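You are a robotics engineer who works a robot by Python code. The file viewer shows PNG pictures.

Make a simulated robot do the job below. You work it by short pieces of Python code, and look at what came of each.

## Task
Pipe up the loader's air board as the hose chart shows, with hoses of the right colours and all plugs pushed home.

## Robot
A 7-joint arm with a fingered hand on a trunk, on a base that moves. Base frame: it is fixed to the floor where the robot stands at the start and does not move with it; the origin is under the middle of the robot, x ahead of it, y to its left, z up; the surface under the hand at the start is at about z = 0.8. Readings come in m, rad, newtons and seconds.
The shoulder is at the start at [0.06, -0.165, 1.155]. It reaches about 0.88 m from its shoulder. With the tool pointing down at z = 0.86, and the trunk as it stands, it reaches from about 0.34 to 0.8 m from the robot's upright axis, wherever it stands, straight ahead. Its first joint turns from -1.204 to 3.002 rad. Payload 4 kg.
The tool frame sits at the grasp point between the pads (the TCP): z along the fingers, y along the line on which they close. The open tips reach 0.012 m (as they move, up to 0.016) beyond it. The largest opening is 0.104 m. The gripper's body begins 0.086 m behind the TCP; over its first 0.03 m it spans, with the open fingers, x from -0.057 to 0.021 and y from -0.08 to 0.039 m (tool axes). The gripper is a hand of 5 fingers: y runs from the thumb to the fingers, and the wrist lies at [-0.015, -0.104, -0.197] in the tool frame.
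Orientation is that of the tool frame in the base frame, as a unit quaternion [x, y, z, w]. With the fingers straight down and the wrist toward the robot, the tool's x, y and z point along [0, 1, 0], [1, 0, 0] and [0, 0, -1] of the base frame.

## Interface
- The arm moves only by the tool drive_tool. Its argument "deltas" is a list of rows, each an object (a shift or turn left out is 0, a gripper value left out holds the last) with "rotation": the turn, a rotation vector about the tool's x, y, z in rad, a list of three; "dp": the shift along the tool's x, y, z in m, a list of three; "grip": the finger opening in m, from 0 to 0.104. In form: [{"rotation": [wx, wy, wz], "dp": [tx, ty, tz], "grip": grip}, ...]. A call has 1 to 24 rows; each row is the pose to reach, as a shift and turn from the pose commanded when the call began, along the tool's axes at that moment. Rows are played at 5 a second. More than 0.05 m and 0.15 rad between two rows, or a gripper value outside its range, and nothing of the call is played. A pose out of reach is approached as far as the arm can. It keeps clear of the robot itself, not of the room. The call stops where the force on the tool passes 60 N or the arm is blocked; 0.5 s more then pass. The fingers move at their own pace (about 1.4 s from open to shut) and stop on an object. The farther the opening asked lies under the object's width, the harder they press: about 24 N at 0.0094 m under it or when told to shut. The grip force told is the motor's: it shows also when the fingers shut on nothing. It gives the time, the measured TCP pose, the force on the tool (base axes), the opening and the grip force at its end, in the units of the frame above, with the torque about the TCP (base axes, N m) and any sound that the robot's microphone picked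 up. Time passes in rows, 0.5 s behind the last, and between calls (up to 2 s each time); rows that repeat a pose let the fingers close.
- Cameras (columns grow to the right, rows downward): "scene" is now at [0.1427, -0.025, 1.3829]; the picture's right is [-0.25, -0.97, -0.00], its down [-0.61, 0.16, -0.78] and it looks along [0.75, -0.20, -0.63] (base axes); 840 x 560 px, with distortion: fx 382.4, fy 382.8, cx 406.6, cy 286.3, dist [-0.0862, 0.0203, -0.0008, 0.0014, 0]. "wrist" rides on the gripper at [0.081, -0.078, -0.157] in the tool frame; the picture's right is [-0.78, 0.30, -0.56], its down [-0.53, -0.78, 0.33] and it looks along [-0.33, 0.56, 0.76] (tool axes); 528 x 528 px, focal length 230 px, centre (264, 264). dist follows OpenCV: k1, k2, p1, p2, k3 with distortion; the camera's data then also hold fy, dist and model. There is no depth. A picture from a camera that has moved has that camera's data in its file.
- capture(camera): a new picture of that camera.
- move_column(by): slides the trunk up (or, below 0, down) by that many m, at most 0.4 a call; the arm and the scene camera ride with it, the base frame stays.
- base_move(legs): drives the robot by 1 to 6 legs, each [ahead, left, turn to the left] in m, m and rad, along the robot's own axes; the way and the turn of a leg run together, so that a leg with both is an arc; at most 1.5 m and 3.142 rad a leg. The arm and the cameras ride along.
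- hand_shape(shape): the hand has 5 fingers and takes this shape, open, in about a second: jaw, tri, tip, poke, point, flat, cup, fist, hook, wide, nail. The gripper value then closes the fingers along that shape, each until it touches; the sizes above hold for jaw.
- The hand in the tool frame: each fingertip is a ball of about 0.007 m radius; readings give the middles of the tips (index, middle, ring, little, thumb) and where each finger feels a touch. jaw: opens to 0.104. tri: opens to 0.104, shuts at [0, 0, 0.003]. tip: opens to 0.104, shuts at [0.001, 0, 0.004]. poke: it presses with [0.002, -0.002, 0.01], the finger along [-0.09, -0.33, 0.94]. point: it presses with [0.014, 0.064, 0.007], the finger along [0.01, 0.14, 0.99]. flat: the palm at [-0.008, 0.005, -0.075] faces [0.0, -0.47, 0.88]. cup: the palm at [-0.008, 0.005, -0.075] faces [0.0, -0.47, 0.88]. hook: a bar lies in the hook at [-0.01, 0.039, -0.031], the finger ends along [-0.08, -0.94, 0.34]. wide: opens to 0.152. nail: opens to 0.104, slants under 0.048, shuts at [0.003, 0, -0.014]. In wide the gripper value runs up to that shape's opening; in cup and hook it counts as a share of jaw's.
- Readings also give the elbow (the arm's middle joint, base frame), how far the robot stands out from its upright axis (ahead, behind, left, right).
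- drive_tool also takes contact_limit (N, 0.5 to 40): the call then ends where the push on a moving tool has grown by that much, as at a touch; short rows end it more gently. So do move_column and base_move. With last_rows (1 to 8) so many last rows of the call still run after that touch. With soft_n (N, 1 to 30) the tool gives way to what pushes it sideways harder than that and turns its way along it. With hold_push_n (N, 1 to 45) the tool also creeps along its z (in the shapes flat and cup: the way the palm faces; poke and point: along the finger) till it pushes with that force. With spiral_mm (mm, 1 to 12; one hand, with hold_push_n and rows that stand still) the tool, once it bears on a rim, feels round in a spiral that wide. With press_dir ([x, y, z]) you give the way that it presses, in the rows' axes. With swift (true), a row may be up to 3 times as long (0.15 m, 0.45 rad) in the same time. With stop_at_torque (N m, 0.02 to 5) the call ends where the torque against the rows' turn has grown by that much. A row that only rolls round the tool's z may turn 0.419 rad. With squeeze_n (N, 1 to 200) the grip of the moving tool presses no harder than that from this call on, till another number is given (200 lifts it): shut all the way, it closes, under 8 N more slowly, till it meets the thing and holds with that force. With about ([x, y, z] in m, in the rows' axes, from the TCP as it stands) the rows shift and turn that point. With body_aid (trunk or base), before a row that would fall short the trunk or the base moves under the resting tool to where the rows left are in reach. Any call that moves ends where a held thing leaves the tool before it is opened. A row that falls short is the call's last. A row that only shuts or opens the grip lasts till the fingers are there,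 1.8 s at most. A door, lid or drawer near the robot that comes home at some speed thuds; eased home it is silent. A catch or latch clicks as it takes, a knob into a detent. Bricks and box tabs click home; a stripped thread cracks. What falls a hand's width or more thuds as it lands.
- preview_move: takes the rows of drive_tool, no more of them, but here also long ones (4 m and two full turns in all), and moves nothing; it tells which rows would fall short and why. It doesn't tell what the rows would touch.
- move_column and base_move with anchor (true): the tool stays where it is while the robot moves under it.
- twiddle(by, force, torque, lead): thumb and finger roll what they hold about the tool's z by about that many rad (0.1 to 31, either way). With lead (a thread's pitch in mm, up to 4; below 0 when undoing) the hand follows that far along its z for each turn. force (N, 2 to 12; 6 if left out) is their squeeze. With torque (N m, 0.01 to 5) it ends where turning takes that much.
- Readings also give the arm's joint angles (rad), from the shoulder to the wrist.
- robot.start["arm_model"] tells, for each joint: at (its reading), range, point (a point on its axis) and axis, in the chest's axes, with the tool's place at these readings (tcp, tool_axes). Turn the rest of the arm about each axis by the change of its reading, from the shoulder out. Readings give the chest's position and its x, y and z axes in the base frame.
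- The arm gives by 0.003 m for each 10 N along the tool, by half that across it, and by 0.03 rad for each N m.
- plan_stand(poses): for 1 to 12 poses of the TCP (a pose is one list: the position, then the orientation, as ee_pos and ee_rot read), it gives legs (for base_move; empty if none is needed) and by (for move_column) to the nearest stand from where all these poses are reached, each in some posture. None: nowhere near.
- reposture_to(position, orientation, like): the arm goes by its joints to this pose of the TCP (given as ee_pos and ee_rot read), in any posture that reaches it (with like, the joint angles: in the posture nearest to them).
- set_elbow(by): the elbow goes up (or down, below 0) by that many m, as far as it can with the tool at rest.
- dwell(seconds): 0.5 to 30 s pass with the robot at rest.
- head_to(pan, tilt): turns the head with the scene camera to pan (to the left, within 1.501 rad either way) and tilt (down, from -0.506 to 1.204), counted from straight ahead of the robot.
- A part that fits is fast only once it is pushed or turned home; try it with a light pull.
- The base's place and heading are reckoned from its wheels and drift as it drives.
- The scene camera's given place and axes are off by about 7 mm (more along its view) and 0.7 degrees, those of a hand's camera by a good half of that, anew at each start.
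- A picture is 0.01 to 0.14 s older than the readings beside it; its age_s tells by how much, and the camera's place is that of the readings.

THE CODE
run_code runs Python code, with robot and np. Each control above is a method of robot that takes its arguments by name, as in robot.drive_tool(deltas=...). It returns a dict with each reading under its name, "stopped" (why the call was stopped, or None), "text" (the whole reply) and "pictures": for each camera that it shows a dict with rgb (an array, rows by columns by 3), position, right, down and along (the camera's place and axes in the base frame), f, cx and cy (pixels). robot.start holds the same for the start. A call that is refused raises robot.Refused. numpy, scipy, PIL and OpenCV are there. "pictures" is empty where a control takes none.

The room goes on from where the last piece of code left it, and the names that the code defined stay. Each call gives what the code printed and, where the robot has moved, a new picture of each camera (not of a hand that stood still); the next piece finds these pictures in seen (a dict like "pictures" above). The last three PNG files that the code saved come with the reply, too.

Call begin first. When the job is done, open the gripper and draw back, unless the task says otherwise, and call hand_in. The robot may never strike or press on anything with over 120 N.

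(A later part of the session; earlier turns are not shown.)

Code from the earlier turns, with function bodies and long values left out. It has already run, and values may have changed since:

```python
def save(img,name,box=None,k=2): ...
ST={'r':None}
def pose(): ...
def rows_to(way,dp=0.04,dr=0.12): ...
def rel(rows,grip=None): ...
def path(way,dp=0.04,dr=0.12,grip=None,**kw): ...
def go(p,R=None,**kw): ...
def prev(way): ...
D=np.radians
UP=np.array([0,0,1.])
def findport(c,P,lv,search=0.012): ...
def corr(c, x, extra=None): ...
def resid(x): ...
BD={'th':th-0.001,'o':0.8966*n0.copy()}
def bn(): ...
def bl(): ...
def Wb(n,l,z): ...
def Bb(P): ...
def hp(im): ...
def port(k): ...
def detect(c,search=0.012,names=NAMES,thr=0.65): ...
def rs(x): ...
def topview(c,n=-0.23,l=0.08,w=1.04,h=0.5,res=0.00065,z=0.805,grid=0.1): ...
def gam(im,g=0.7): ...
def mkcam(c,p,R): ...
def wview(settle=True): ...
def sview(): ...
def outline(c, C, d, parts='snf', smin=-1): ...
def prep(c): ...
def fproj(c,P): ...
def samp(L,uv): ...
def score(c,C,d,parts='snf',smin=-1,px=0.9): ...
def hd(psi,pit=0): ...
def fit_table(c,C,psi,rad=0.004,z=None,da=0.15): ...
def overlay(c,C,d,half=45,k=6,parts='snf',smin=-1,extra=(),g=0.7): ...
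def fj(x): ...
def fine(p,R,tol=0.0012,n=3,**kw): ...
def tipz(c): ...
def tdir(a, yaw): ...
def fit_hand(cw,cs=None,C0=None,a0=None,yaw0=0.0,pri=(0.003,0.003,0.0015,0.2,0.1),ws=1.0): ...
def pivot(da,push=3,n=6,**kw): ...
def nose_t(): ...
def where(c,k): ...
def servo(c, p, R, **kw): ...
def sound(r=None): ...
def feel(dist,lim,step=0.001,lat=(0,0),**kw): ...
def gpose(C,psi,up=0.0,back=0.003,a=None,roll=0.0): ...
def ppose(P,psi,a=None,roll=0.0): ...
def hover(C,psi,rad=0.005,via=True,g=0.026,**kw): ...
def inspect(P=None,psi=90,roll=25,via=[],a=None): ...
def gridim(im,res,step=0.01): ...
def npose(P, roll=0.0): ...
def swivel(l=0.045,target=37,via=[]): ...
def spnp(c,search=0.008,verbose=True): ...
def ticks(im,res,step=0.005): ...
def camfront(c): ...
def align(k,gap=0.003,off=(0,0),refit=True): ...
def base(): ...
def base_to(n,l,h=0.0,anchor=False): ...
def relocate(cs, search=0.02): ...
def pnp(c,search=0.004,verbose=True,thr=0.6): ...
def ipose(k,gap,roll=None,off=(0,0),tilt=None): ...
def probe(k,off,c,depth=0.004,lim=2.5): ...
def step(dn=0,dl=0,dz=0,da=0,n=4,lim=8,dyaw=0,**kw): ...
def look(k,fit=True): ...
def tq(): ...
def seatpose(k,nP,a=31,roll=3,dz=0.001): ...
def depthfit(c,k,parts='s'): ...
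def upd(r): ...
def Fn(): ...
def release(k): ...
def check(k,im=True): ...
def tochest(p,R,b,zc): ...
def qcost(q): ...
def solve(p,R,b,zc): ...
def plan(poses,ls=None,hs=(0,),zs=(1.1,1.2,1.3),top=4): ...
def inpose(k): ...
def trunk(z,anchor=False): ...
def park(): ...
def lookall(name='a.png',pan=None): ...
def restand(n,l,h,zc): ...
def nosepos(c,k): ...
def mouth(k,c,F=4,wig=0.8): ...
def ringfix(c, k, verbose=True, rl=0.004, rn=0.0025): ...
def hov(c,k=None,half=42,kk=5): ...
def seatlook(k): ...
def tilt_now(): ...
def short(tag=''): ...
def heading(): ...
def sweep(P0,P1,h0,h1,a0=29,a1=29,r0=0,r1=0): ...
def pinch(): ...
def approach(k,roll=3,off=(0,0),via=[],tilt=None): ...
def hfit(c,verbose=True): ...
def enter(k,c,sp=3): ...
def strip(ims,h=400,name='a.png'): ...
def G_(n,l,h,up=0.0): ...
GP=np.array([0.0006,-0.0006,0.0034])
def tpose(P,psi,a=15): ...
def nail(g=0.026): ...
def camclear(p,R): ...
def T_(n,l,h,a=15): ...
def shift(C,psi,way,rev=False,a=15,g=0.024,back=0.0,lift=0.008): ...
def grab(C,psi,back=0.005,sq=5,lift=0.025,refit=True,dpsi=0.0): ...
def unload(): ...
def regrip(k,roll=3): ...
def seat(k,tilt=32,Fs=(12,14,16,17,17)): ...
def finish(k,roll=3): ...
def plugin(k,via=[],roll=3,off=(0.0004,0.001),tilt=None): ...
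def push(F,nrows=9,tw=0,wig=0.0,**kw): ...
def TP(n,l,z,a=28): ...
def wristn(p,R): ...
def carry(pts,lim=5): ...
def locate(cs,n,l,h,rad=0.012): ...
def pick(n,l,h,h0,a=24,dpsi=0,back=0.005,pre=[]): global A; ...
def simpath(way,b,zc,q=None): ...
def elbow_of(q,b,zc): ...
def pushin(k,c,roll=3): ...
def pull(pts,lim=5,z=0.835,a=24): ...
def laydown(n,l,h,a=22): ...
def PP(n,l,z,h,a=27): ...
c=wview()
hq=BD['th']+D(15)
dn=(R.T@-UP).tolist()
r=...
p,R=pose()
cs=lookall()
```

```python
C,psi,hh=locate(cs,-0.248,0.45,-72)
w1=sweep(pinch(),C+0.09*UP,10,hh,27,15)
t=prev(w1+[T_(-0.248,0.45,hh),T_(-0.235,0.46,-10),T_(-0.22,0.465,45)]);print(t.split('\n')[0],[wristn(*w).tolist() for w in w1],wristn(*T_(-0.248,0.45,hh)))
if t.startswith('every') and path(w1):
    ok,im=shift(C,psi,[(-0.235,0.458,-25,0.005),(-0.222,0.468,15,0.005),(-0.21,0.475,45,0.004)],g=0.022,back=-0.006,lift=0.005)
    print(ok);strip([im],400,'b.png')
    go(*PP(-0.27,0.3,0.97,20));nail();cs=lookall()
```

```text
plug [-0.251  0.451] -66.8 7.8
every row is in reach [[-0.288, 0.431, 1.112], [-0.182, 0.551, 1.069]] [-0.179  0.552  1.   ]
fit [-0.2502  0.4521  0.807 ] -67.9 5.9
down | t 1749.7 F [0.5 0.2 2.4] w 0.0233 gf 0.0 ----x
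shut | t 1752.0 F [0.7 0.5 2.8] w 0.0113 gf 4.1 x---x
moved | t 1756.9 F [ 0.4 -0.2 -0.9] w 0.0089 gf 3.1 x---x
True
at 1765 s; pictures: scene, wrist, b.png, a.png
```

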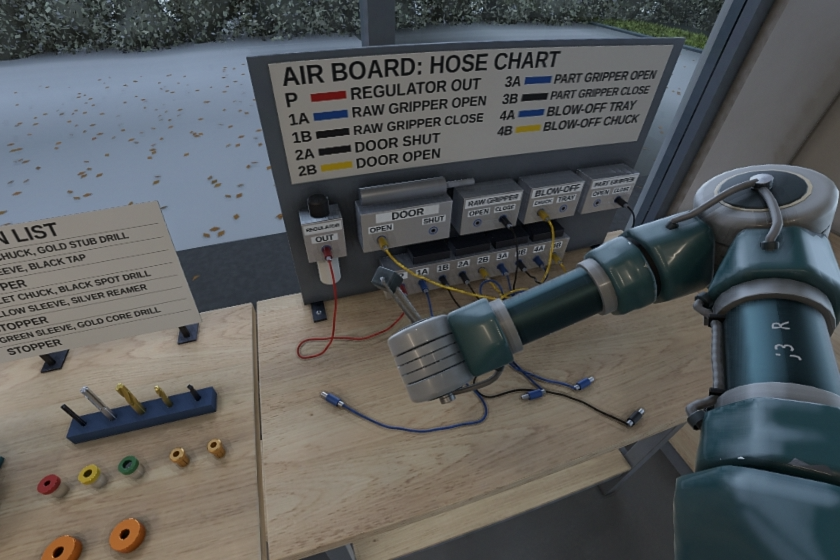

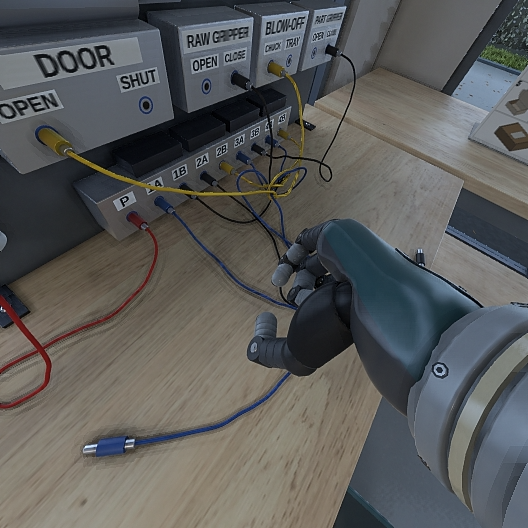

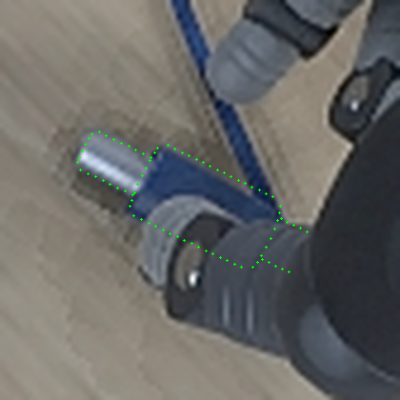

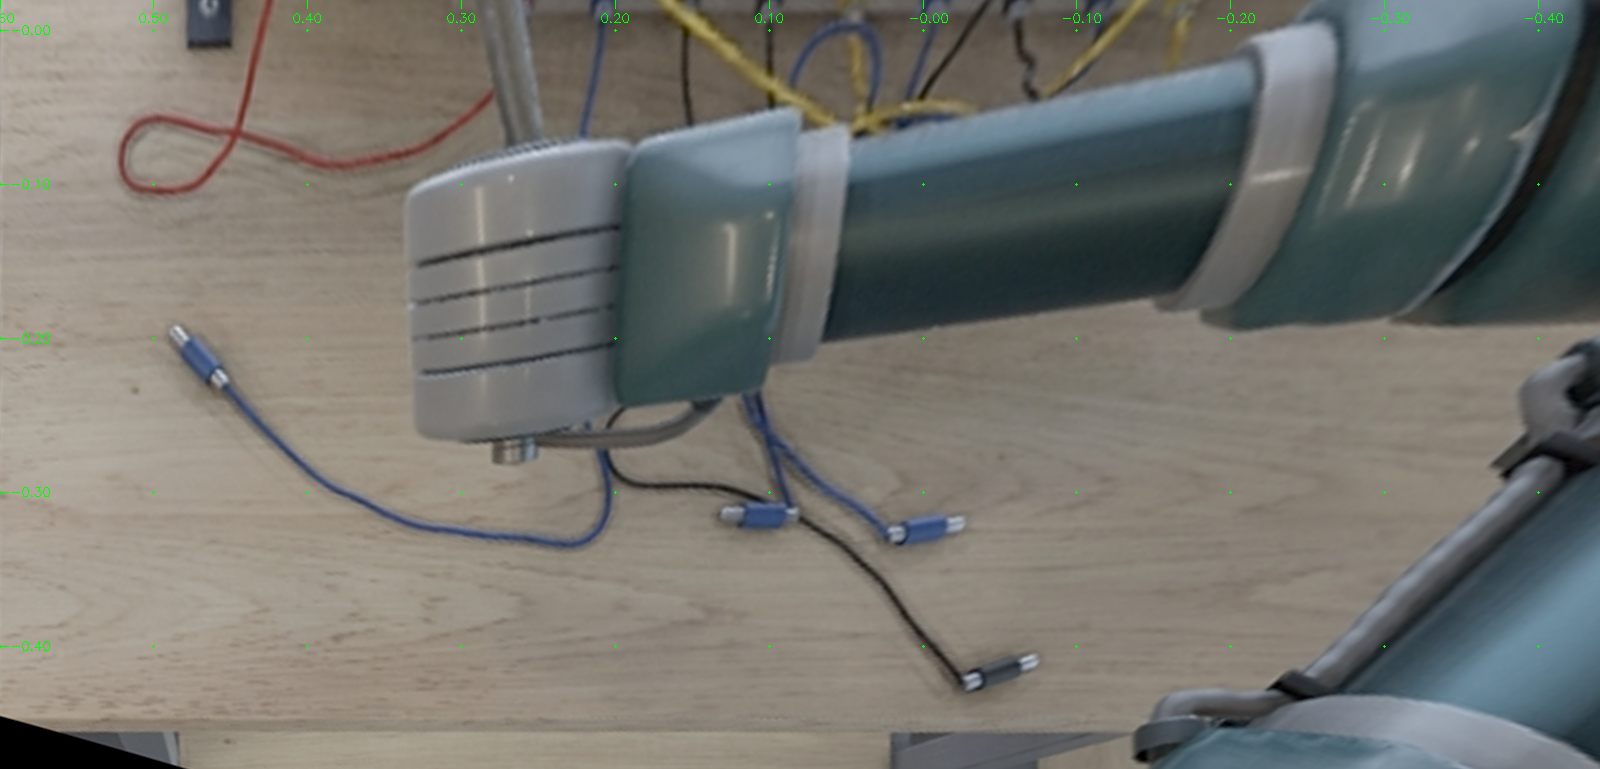

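```python
go(*PP(-0.25,0.18,0.93,10,22))
c=wview();save(gam(c['rgb'][60:400,60:400]),'b.png',k=3)
go(*PP(-0.21,0.25,1.04,25))
restand(-0.74,0.24,14,1.22);print(base())
go(*PP(-0.2,-0.03,0.9,15,20))
c=wview();save(gam(c['rgb']),'a.png',k=2)
```

```text
base [-0.7355  0.2279  0.24  ] None
relocate 5 [ 0.1 -2.5  1.9] rms 0.08
relocate 5 [ 0.  -0.   0.1] rms 0.08
[-0.736   0.2319  0.238 ]
at 1775 s; pictures: scene, wrist, b.png, a.png
```

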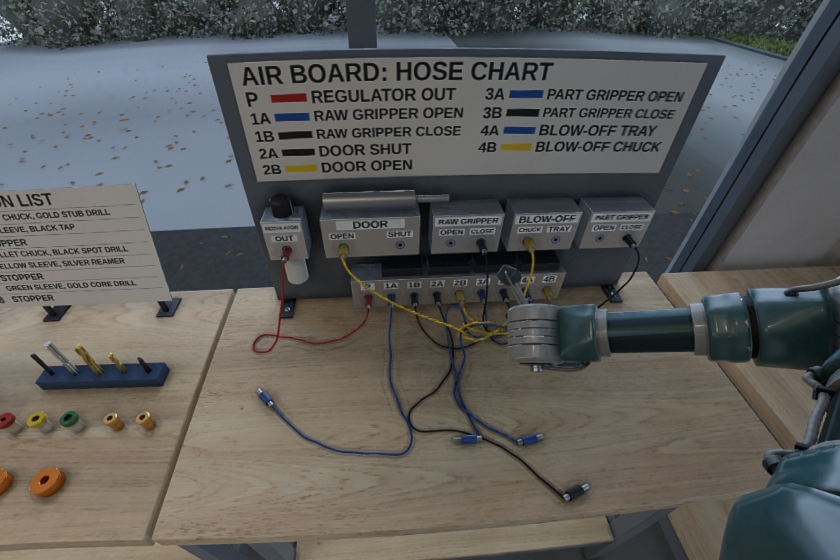

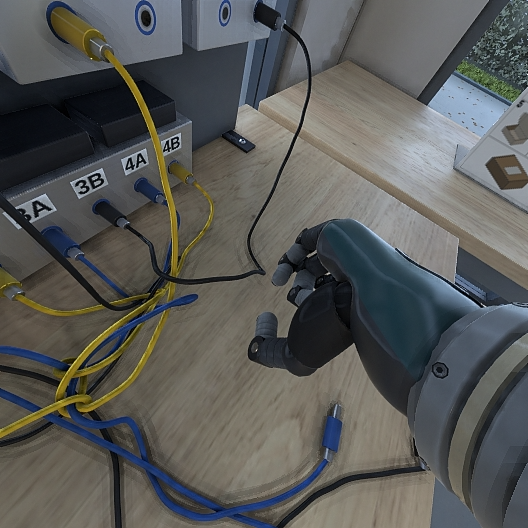

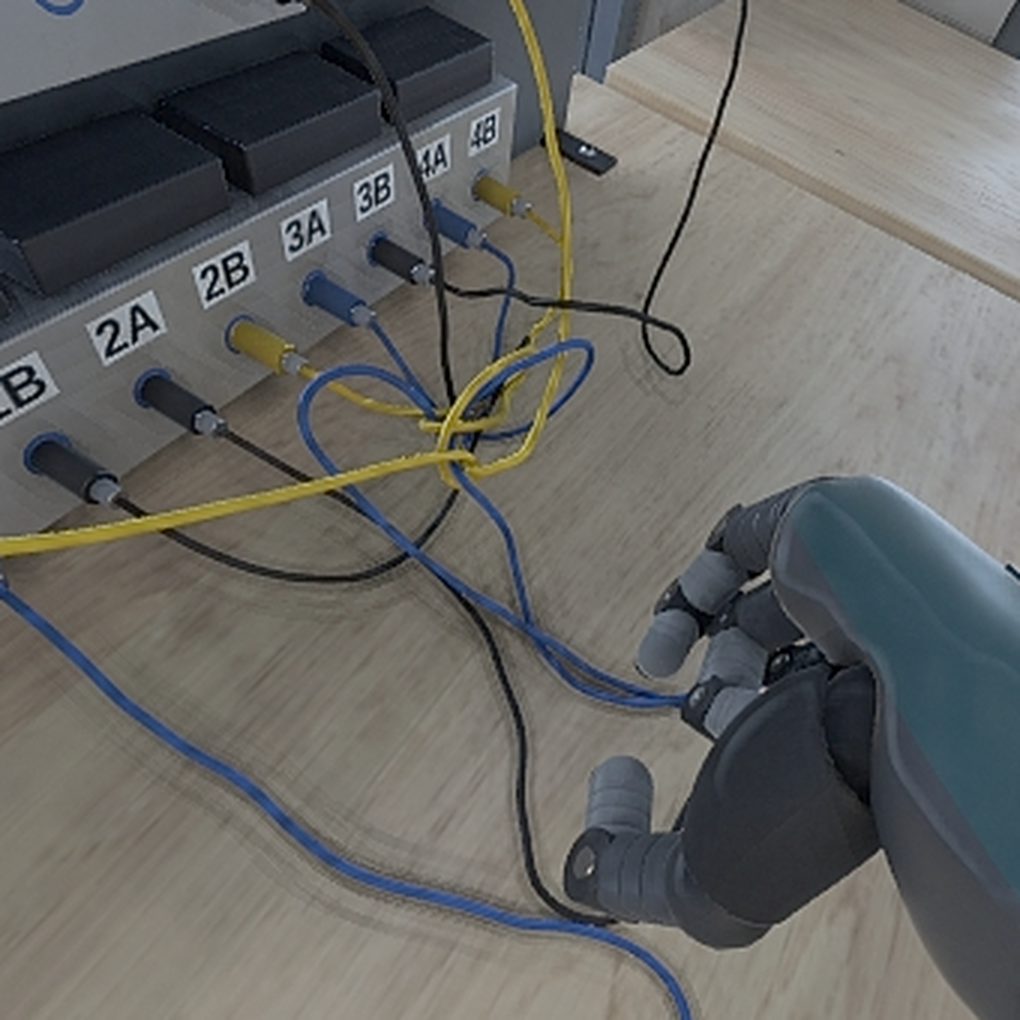

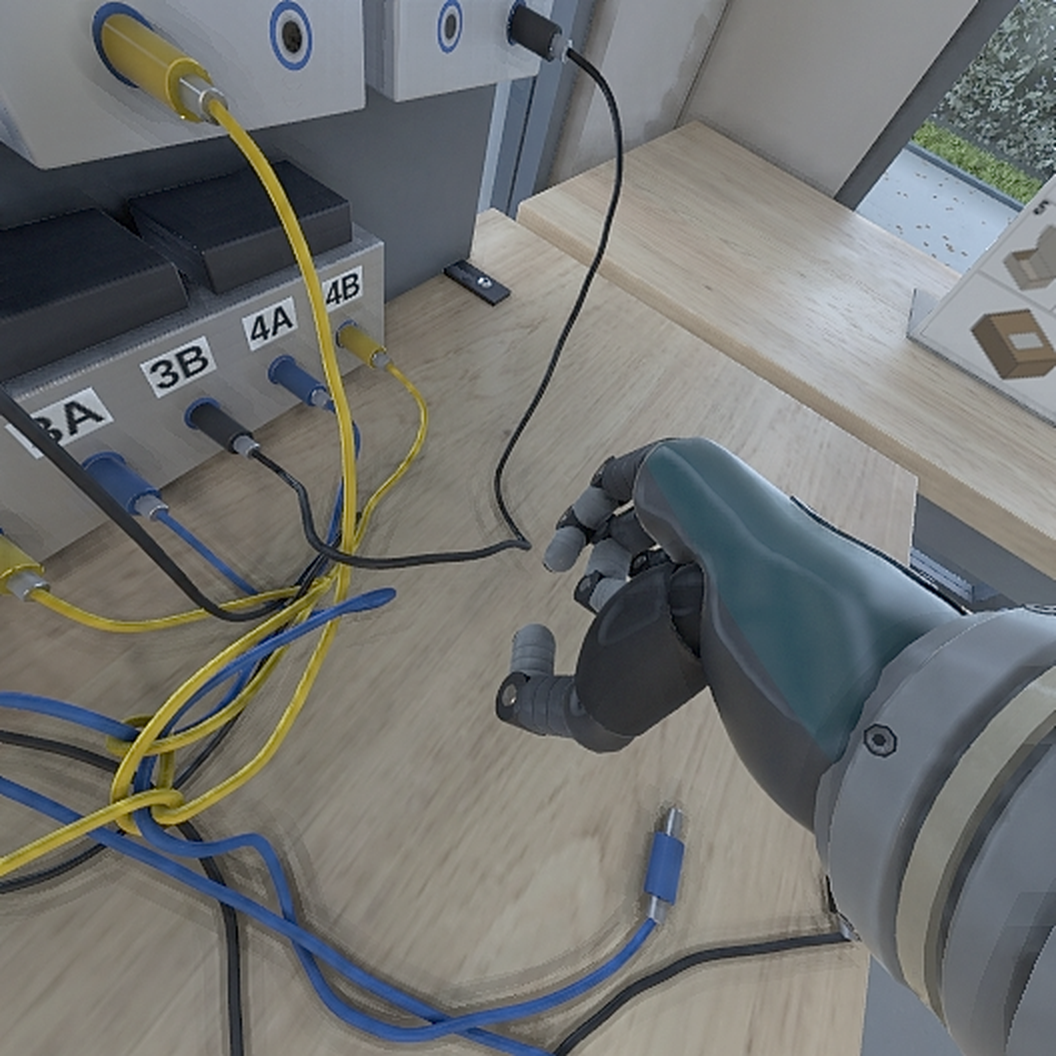

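```python
go(*PP(-0.28,-0.2,0.98,0))
cs=lookall('b.png');C,psi,hh=locate(cs,-0.323,-0.002,-80)
w1=sweep(pinch(),C+0.09*UP,0,hh,27,15)
t=prev(w1+[T_(-0.323,0,hh),T_(-0.30,-0.08,-100),T_(-0.28,-0.16,-115)]);print(t.split('\n')[0],[wristn(*w).tolist() for w in w1])
if t.startswith('every') and path(w1):
    ok,im=shift(C,psi,[(-0.315,-0.05,-95,0.005),(-0.30,-0.10,-108,0.005),(-0.285,-0.15,-115,0.004)],g=0.022,back=-0.003,lift=0.005)
    print(ok);strip([im],400,'b.png')
    go(*PP(-0.3,-0.27,0.95,-70));nail();cs=lookall()
```

```text
plug [-0.325  0.002] -81.2 7.9
every row is in reach [[-0.327, -0.001, 1.112], [-0.271, 0.057, 1.091], [-0.233, 0.081, 1.069]]
fit [-0.3257  0.0025  0.807 ] -81.1 6.5
down | t 1792.2 F [-0.   0.1  2.8] w 0.0242 gf 0.1 x----
shut | t 1794.5 F [0.6 0.3 2.9] w 0.0091 gf 3.3 x---x
moved | t 1797.0 F [ 0.6  1.1 -0.3] w 0.0047 gf 3.2 x---x
True
at 1806 s; pictures: scene, wrist, b.png, a.png
```

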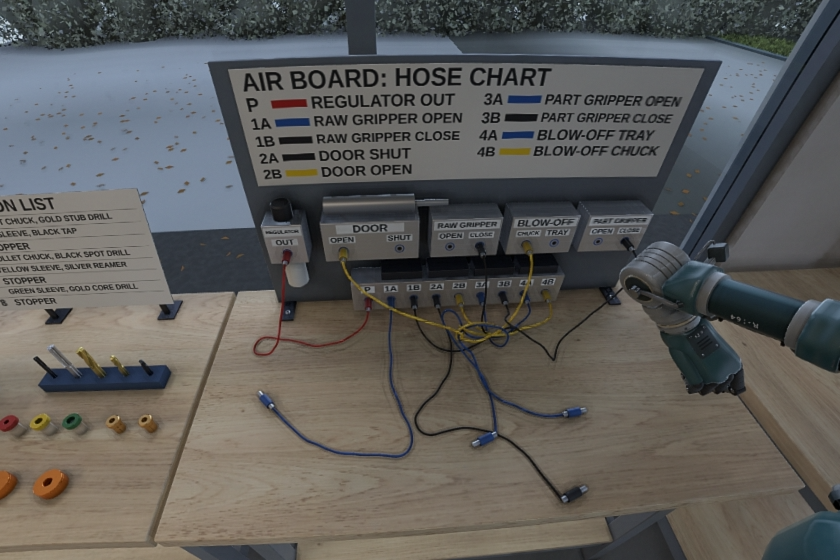

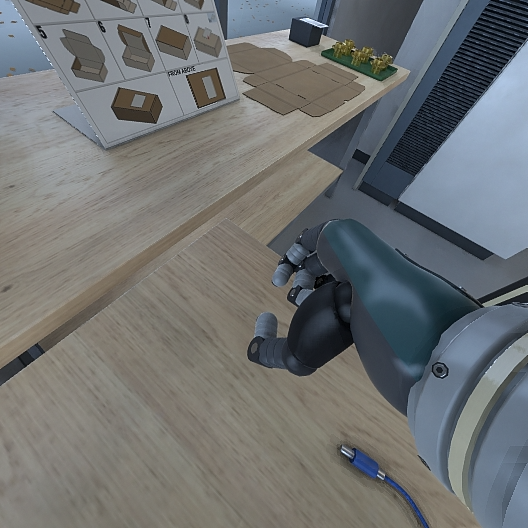

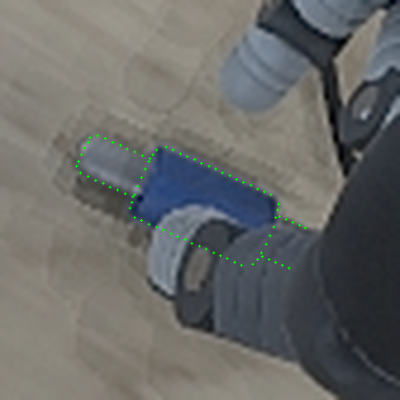

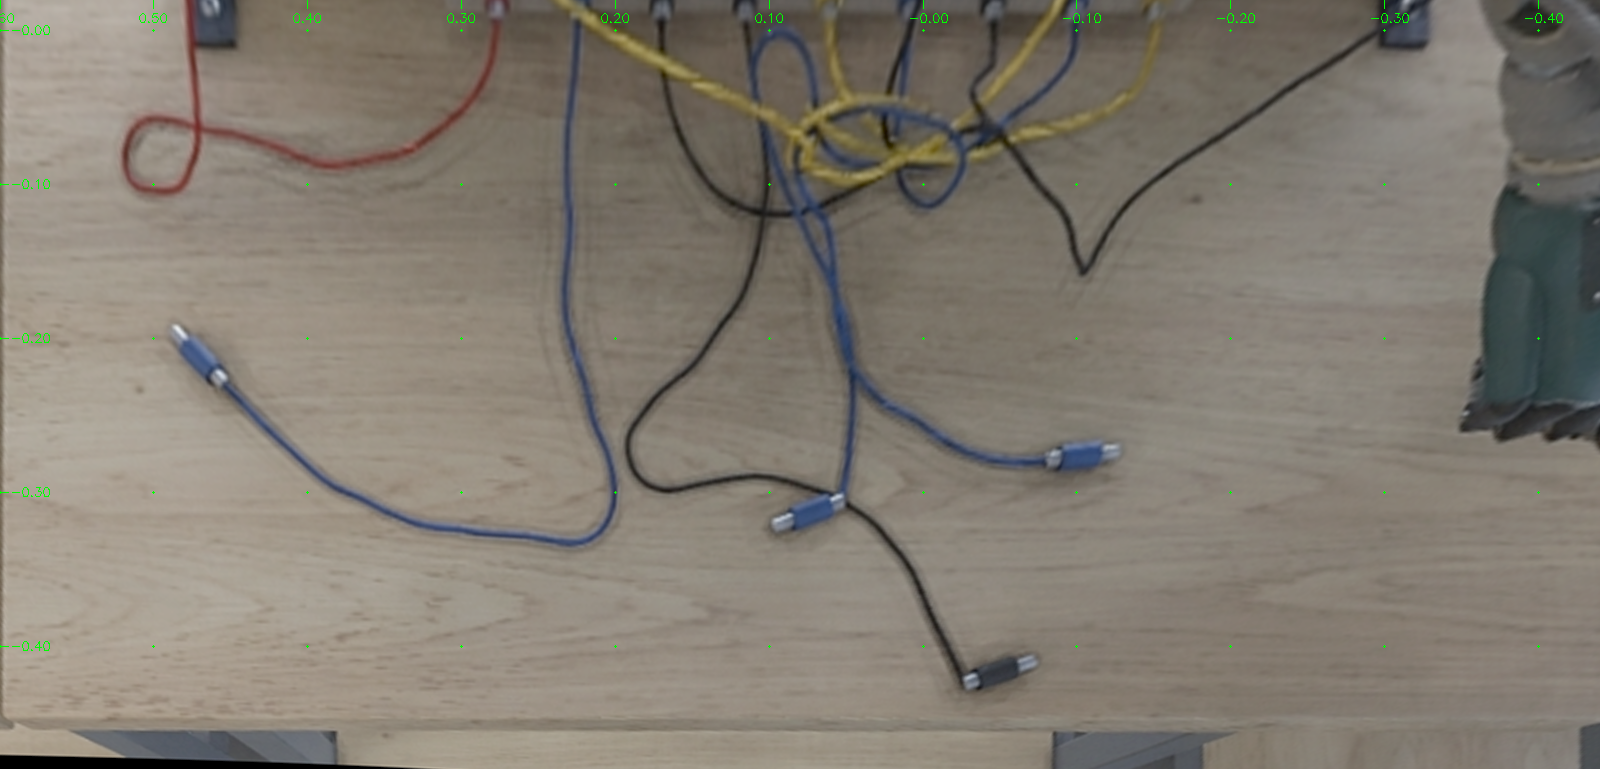

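```python
ok=pick(-0.275,-0.103,-84,-70,back=0.006);print(ok,ST['r']['joint angles'])
if ok:
    print(prev([PP(-0.275,-0.15,0.85,-105,24),PP(-0.29,-0.32,0.86,-112,24)]).split('\n')[0])
    print(pull([(-0.275,-0.15,-105),(-0.278,-0.2,-112),(-0.28,-0.235,-112),(-0.285,-0.265,-112),(-0.29,-0.29,-112)],lim=3.5,z=0.855))
    c=wview(False);hfit(c);strip([hov(c,kk=5)],400,'b.png');cs=lookall()
```

```text
plug [-0.277 -0.1  ] -82.7 7.7
every row is in reach [[-0.186, 0.003, 1.037]]
fit [-0.2771 -0.099   0.807 ] -82.4 7.3
fit [-0.2771 -0.0991  0.807 ] -82.0 7.5
down | t 1816.1 F [ 0.3 -0.1  2.9] w 0.0254 gf 0.1 x---x
lift (tips z 0.8074) | t 1820.0 F [-0.2  0.2 -0.2] w 0.009 gf 6.0 x---x
hand: C [ 9.  -0.  -8.3] yaw -2.2 sc 7.9
True [1.297, 1.061, -1.887, 1.504, -1.616, 1.759, 0.738]
every row is in reach
pull -0.275,-0.15 | t 1823.7 F [ 0.8  0.9 -0.3] w 0.0073 gf 11.2 x---x
pull -0.278,-0.2 | t 1826.2 F [ 0.7  2.1 -0.1] w 0.0073 gf 11.3 x---x
pull -0.28,-0.235 | t 1828.1 F [-0.3  2.7 -0.2] w 0.0063 gf 23.9 x---x
pull -0.285,-0.265 | t 1829.7 F [ 1.5  1.8 -0.6] w 0.0059 gf 24.2 x---x
pull -0.29,-0.29 | t 1831.2 F [0.8 3.1 0.2] w 0.0059 gf 24.2 x---x
True
hand: C [ 7.6 -0.2 -8.8] yaw -4.0 sc 8.7
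at 1832 s; pictures: scene, wrist, b.png, a.png
```

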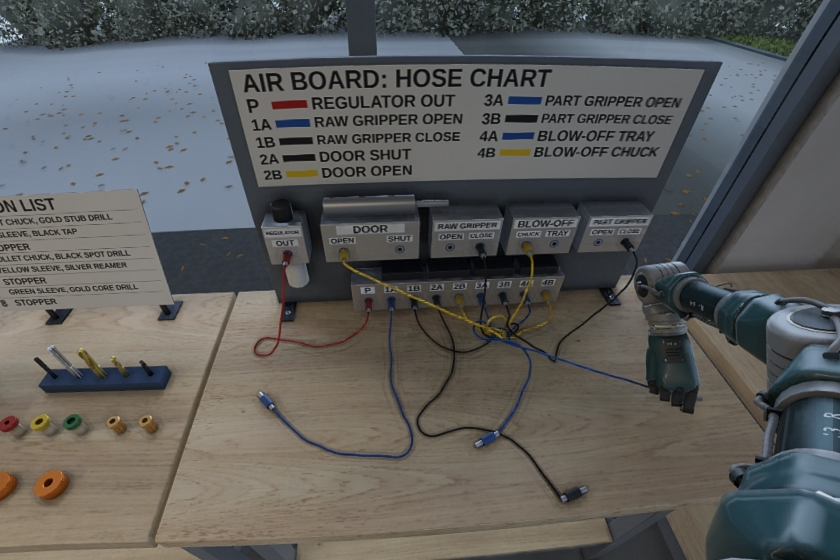

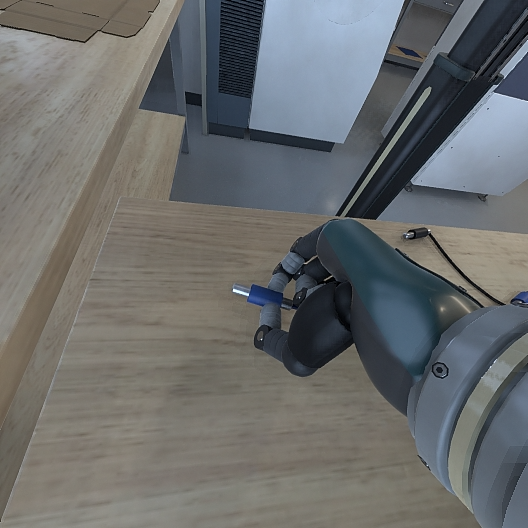

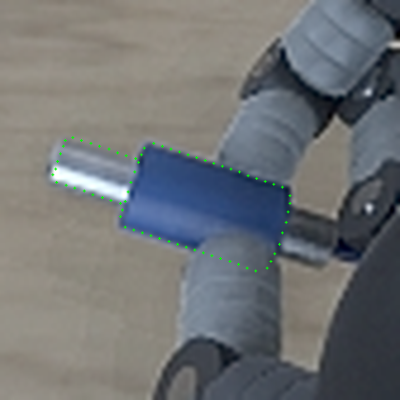

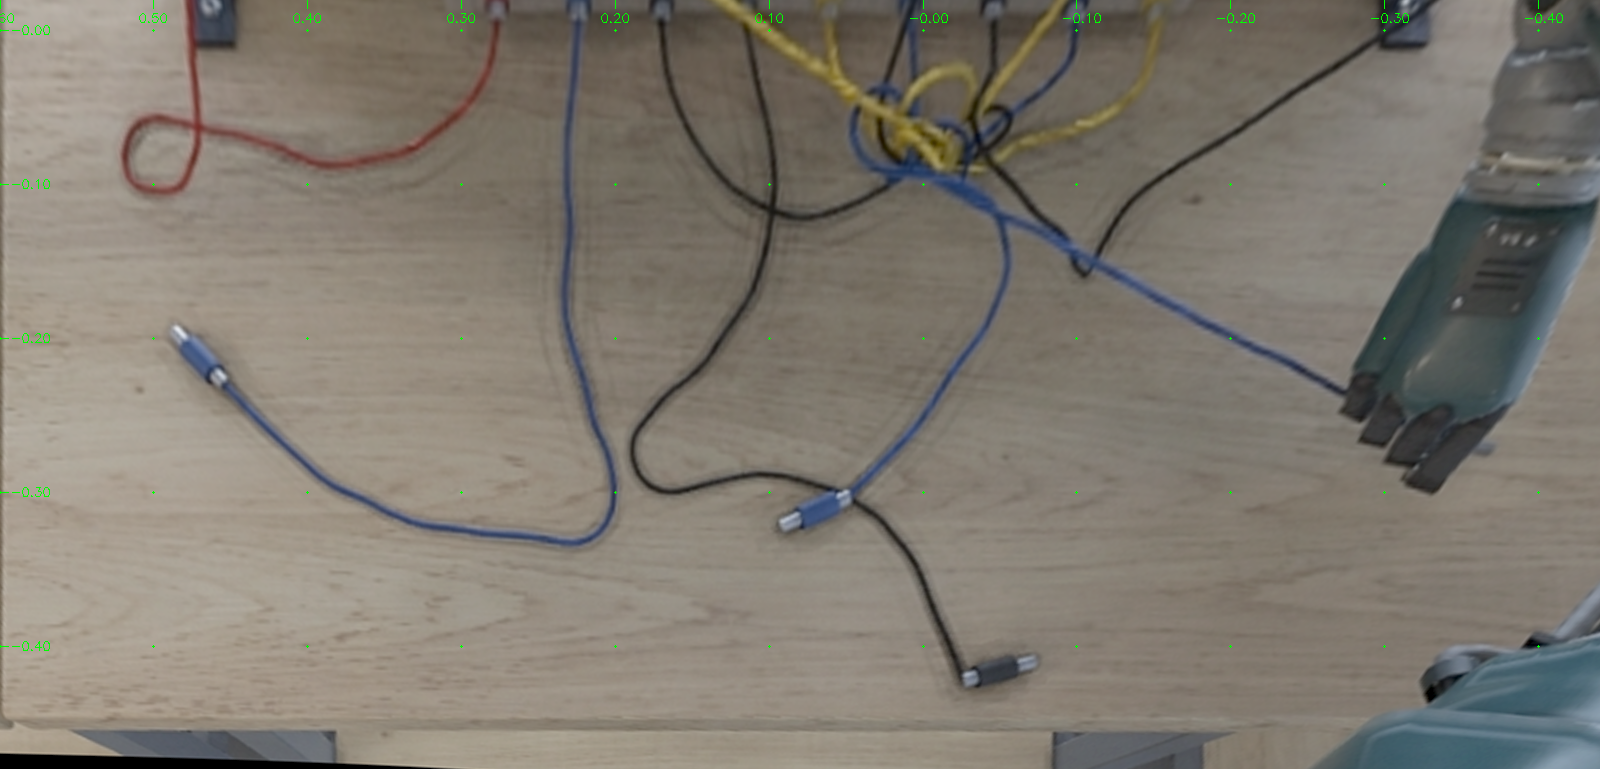

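```python
print(pull([(-0.297,-0.305,-114),(-0.303,-0.32,-114)],lim=4.5,z=0.855))
pts=[(-0.27,-0.26,0.88,-95),(-0.24,-0.21,0.92,-58),(-0.18,-0.195,0.955,-22),(-0.09,-0.205,0.988,0)]
t=prev([PP(*x) for x in pts]+[inpose('POPEN')]);print(t.split('\n')[0],[wristn(*PP(*x)).tolist() for x in pts])
ok=carry(pts,lim=3.5);print(ST['r']['joint angles'])
c=pnp(wview());hfit(c);where(c,'POPEN');strip([hov(c,'POPEN')],500,'a.png')
r=upd(robot.dwell(seconds=1));print(r['mean force'])
```

```text
pull -0.297,-0.305 | t 1833.0 F [2.2 3.4 0.2] w 0.0059 gf 23.9 x---x
pull -0.303,-0.32 | t 1834.4 F [1.9 5.1 0.4] w 0.0059 gf 24.0 x---x
False
every row is in reach [[-0.159, -0.171, 1.035], [-0.205, -0.072, 1.075], [-0.233, -0.062, 1.11], [-0.189, -0.102, 1.143]]
at -0.27,-0.26,0.88,-95 | t 1836.7 F [-0.2  1.1 -0.5] w 0.0055 gf 10.9 x---x
at -0.24,-0.21,0.92,-58 | t 1838.5 F [ 0.6 -0.5 -1.3] w 0.0056 gf 10.9 x---x
at -0.18,-0.195,0.955,-22 | t 1840.3 F [-0.4  0.1 -0.8] w 0.0056 gf 11.2 x---x
at -0.09,-0.205,0.988,0 | t 1841.6 F [ 0.3 -0.   0.2] w 0.006 gf 12.4 x---x
[1.576, 1.379, -1.799, 1.58, -2.379, 1.351, -0.777]
pnp: no ports
hand: C [ 9.  -0.3 -8.3] yaw -0.8 sc 7.8
nose vs POPEN: n,l,z mm [-56.7   0.3   3.5] yaw 0.4 pitch 6.0
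[-0.36, 0.36, -0.39]
at 1843 s; pictures: scene, wrist, a.png
```

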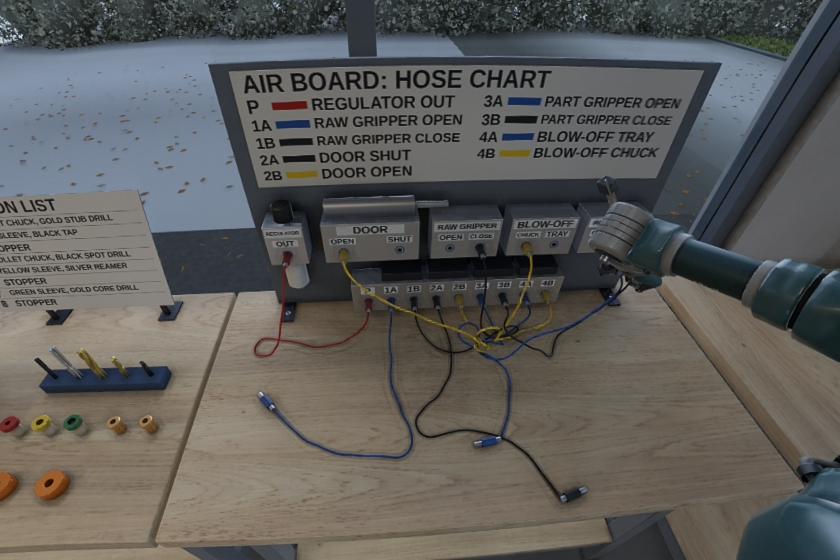

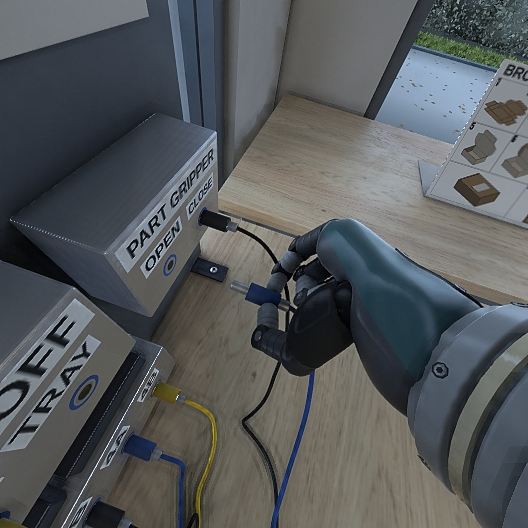

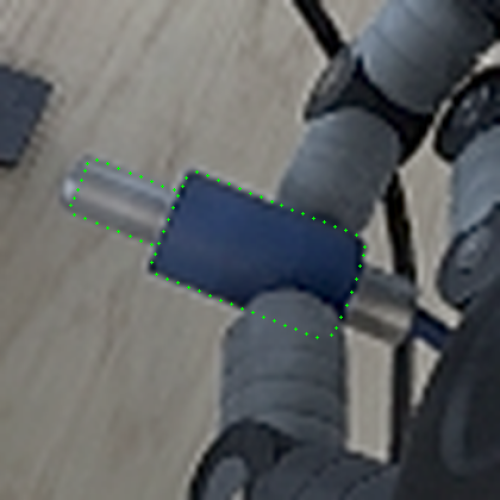

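```python
c=wview()
for k in ('POPEN','TRAY'):
    f=findport(c,port(k),bl(),0.015);print(k,f,fproj(c,port(k)[None])[0])
```

```text
POPEN (array([169.9147, 264.7015]), 0.8124076128005981, array([ 0.8298, -0.4244,  0.9813])) [167.1326 263.3091]
TRAY (array([ 84.6293, 391.45  ]), 0.79731684923172, array([ 0.8531, -0.3293,  0.9817])) [ 80.8717 389.8479]
at 1844 s; pictures: scene, wrist
```

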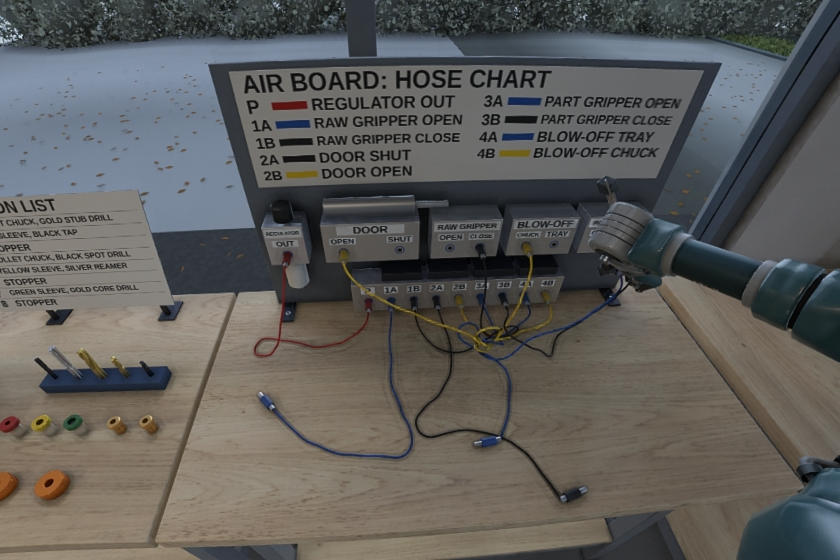

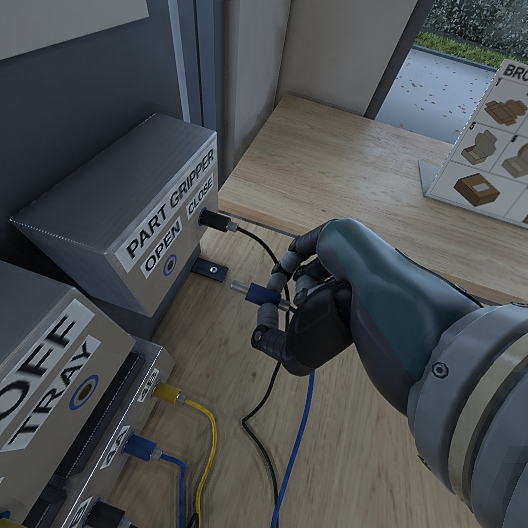

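```python
cs_=[c]
for x in [(-0.12,-0.15,0.965,20),(-0.10,-0.19,0.95,10)]:
    go(*PP(*x),dp=0.02);cs_.append(wview())
cs_.append(sview())
print([[k for k,_ in detect(v,0.015)] for v in cs_])
relocate(cs_[:3],search=0.015)
go(*PP(-0.09,-0.205,0.988,0),dp=0.02)
c=pnp(wview());hfit(c);where(c,'POPEN')
```

```text
[['TRAY', 'POPEN'], ['TRAY', 'POPEN'], ['TRAY', 'POPEN'], ['DSHUT', 'ROPEN', 'TRAY', 'POPEN']]
relocate 6 [-1.4  0.7 -2. ] rms 0.49
relocate 6 [ 0.  0. -0.] rms 0.49
pnp 2 dx mm [ 0.8  0.  -0.1] rms 0.02
hand: C [ 9.  -0.4 -8.3] yaw -0.9 sc 7.9
nose vs POPEN: n,l,z mm [-56.1   4.4   2.5] yaw 1.0 pitch 6.0
at 1849 s; pictures: scene, wrist
```

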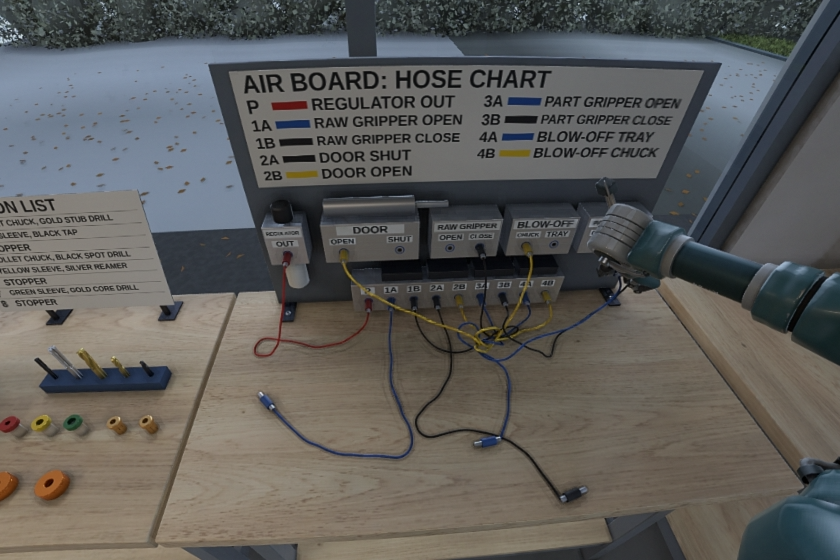

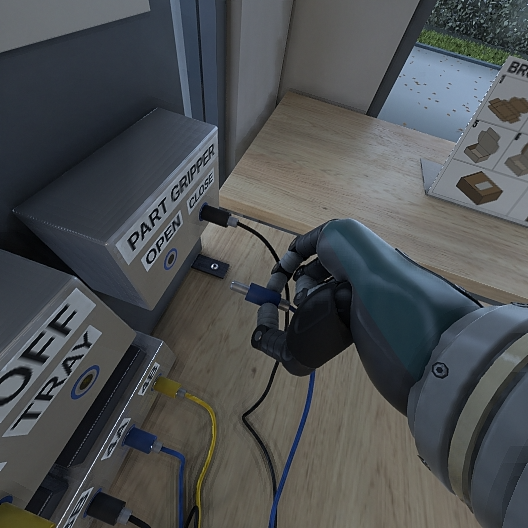

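```python
c,ims=approach('POPEN',5,(0.0004,0.0),[],None);short('appr');print(ST['r']['joint angles']);strip(ims,450,'a.png')
```

```text
pnp 2 dx mm [0.6 0.2 0.3] rms 0.01
hand: C [ 8.7 -0.3 -8.4] yaw -2.4 sc 7.8
nose vs POPEN: n,l,z mm [-33.8  -0.5   0.4] yaw 1.1 pitch 6.2
ring score 0.196 dl,dn 0.2 0.2
nose vs POPEN: n,l,z mm [-15.1   1.9  -0.2] yaw 1.5 pitch 6.1
ring score 0.115 dl,dn 0.0 -0.3
nose vs POPEN: n,l,z mm [-3.8  1.4 -0.8] yaw 0.5 pitch 6.0
ring score 0.111 dl,dn -0.8 0.5
nose vs POPEN: n,l,z mm [-3.5 -1.6 -0.1] yaw -2.1 pitch 5.7
ring score 0.148 dl,dn 0.2 -0.3
nose vs POPEN: n,l,z mm [-5.1  1.   0.6] yaw -0.9 pitch 6.1
cam front -0.0187
appr | t 1856.1 F [ 0.5  0.6 -0.2] w 0.0062 gf 8.9 x---x
[1.518, 1.246, -1.709, 1.332, -2.262, 1.283, -0.845]
at 1856 s; pictures: scene, wrist, a.png
```

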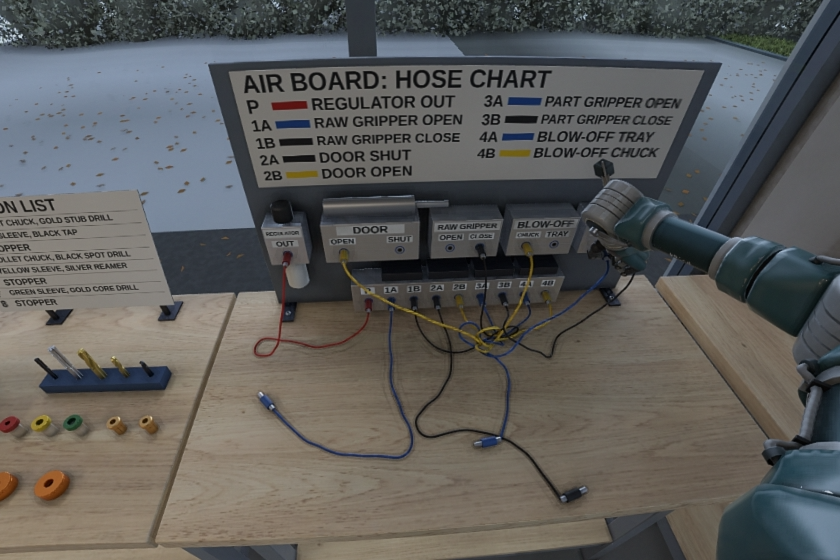

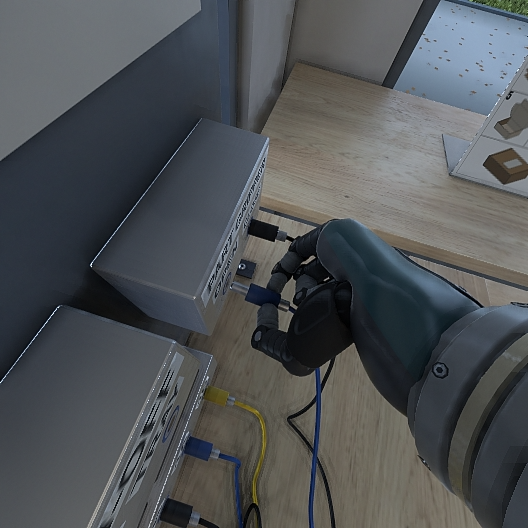

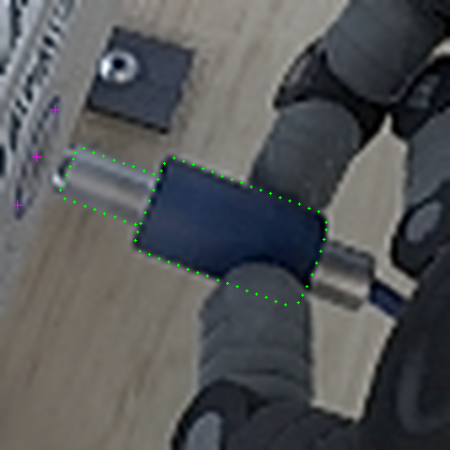

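```python
pushin('POPEN',c,5)
```

```text
feel moved [ 4.5 -0.9 -1.4] stop=False | t 1857.6 F [-0.9  0.5 -0.3] w 0.0062 gf 10.6 x---x
   >> 1863.8 the tool went since the first touch: [0.0058, -0.0015, 0.0006]
stopped in row 4: it sank and bears again, or is held from two sides; the commanded pose i | t 1863.8 F [-5.2  0.1  0.2] w 0.0061 gf 23.7 x---x
hand: C [ 7.2 -0.2 -9. ] yaw -6.1 sc 6.1
nose vs POPEN: n,l,z mm [4.9 0.8 3.7] yaw 2.5 pitch 12.3
after entry: gap 8.2 sc 7.5 hand sc 6.3
   gap 8.0 sc 7.3 pinch [-26.4   0.5  -0.1] tq [-0.05  0.04  0.01] cam -0.0234
step [ 0.4 -1.2  1.5] stop=False | t 1865.0 F [-4.4  1.4 -2.7] w 0.0058 gf 24.1 x---x
push 12: [ 4.9 -1.   0.2]  | t 1868.6 F [-9.2  2.3 -2.4] w 0.006 gf 23.8 x---x
   gap 3.0 sc 7.4 pinch [-21.3  -0.5   1.1] tq [-0.04  0.06  0.1 ] cam -0.0176
step [ 0.2 -0.4  0.8] stop=False | t 1869.6 F [-9.7  2.6 -3.7] w 0.006 gf 24.0 x---x
   >> 1873.2 heard: snap
push 14: [3.6 1.  0.1]  | t 1873.2 F [-12.3   2.7  -2.8] w 0.0059 gf 23.4 x---x
   gap -0.2 sc 7.1 pinch [-17.7   0.6   2.4] tq [-0.05  0.11  0.05] cam -0.0141
push 15: [ 0.5 -0.4 -0.5]  | t 1875.4 F [-14.2   2.9  -3. ] w 0.006 gf 24.4 x---x
   gap -0.2 sc 7.6 pinch [-17.4   0.6   2.4] tq [-0.04  0.03  0.07] cam -0.0144
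step [-0.6 -0.6 -0.1] stop=False | t 1876.2 F [-4.4  0.5 -3.3] w 0.0059 gf 24.2 x---x
step [-2.   1.5  0.9] stop=False | t 1876.8 F [-1.1  1.2 -5.1] w 0.0051 gf 24.2 x---x
released | t 1880.9 F [ 0.5 -0.5 -0.7] w 0.0195 gf 0.2 
pnp 1 dx mm [-0.2  0.1 -0.1] rms 0.0
CHECK POPEN gap -1.8 sc 7.0
POPEN OK
at 1883 s; pictures: scene, wrist, a.png
```

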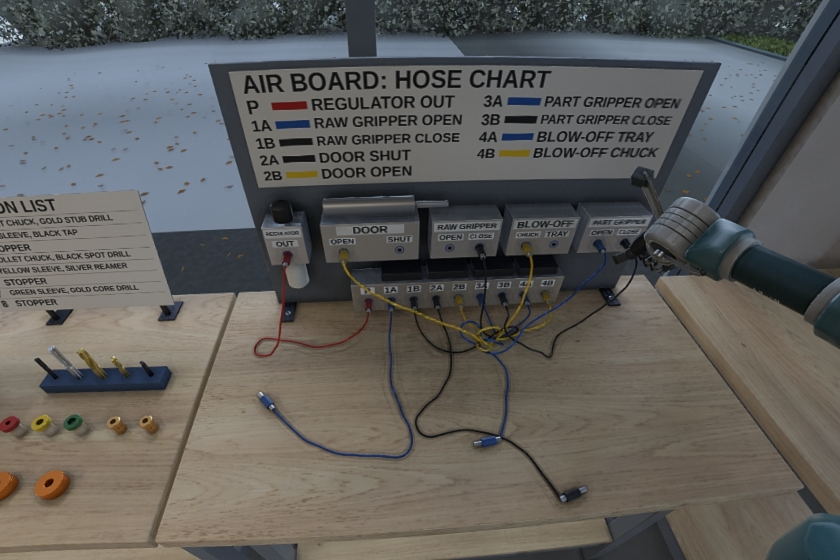

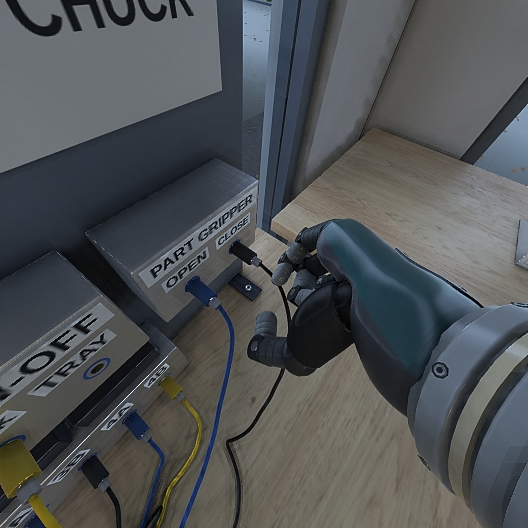

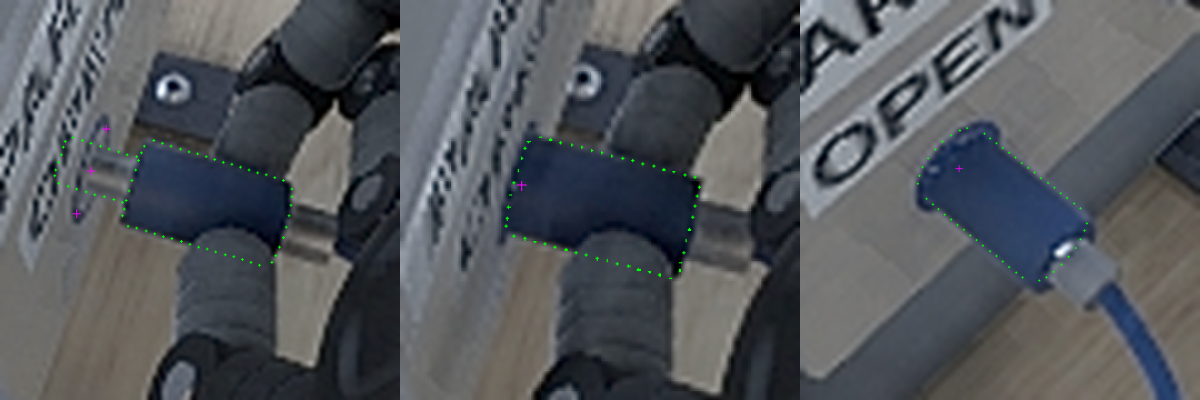

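```python
path([PP(-0.19,-0.23,1.04,15),PP(-0.26,-0.2,1.03,0)])
cs=lookall()
```

```text
spnp: too few
at 1884 s; pictures: scene, wrist, a.png
```

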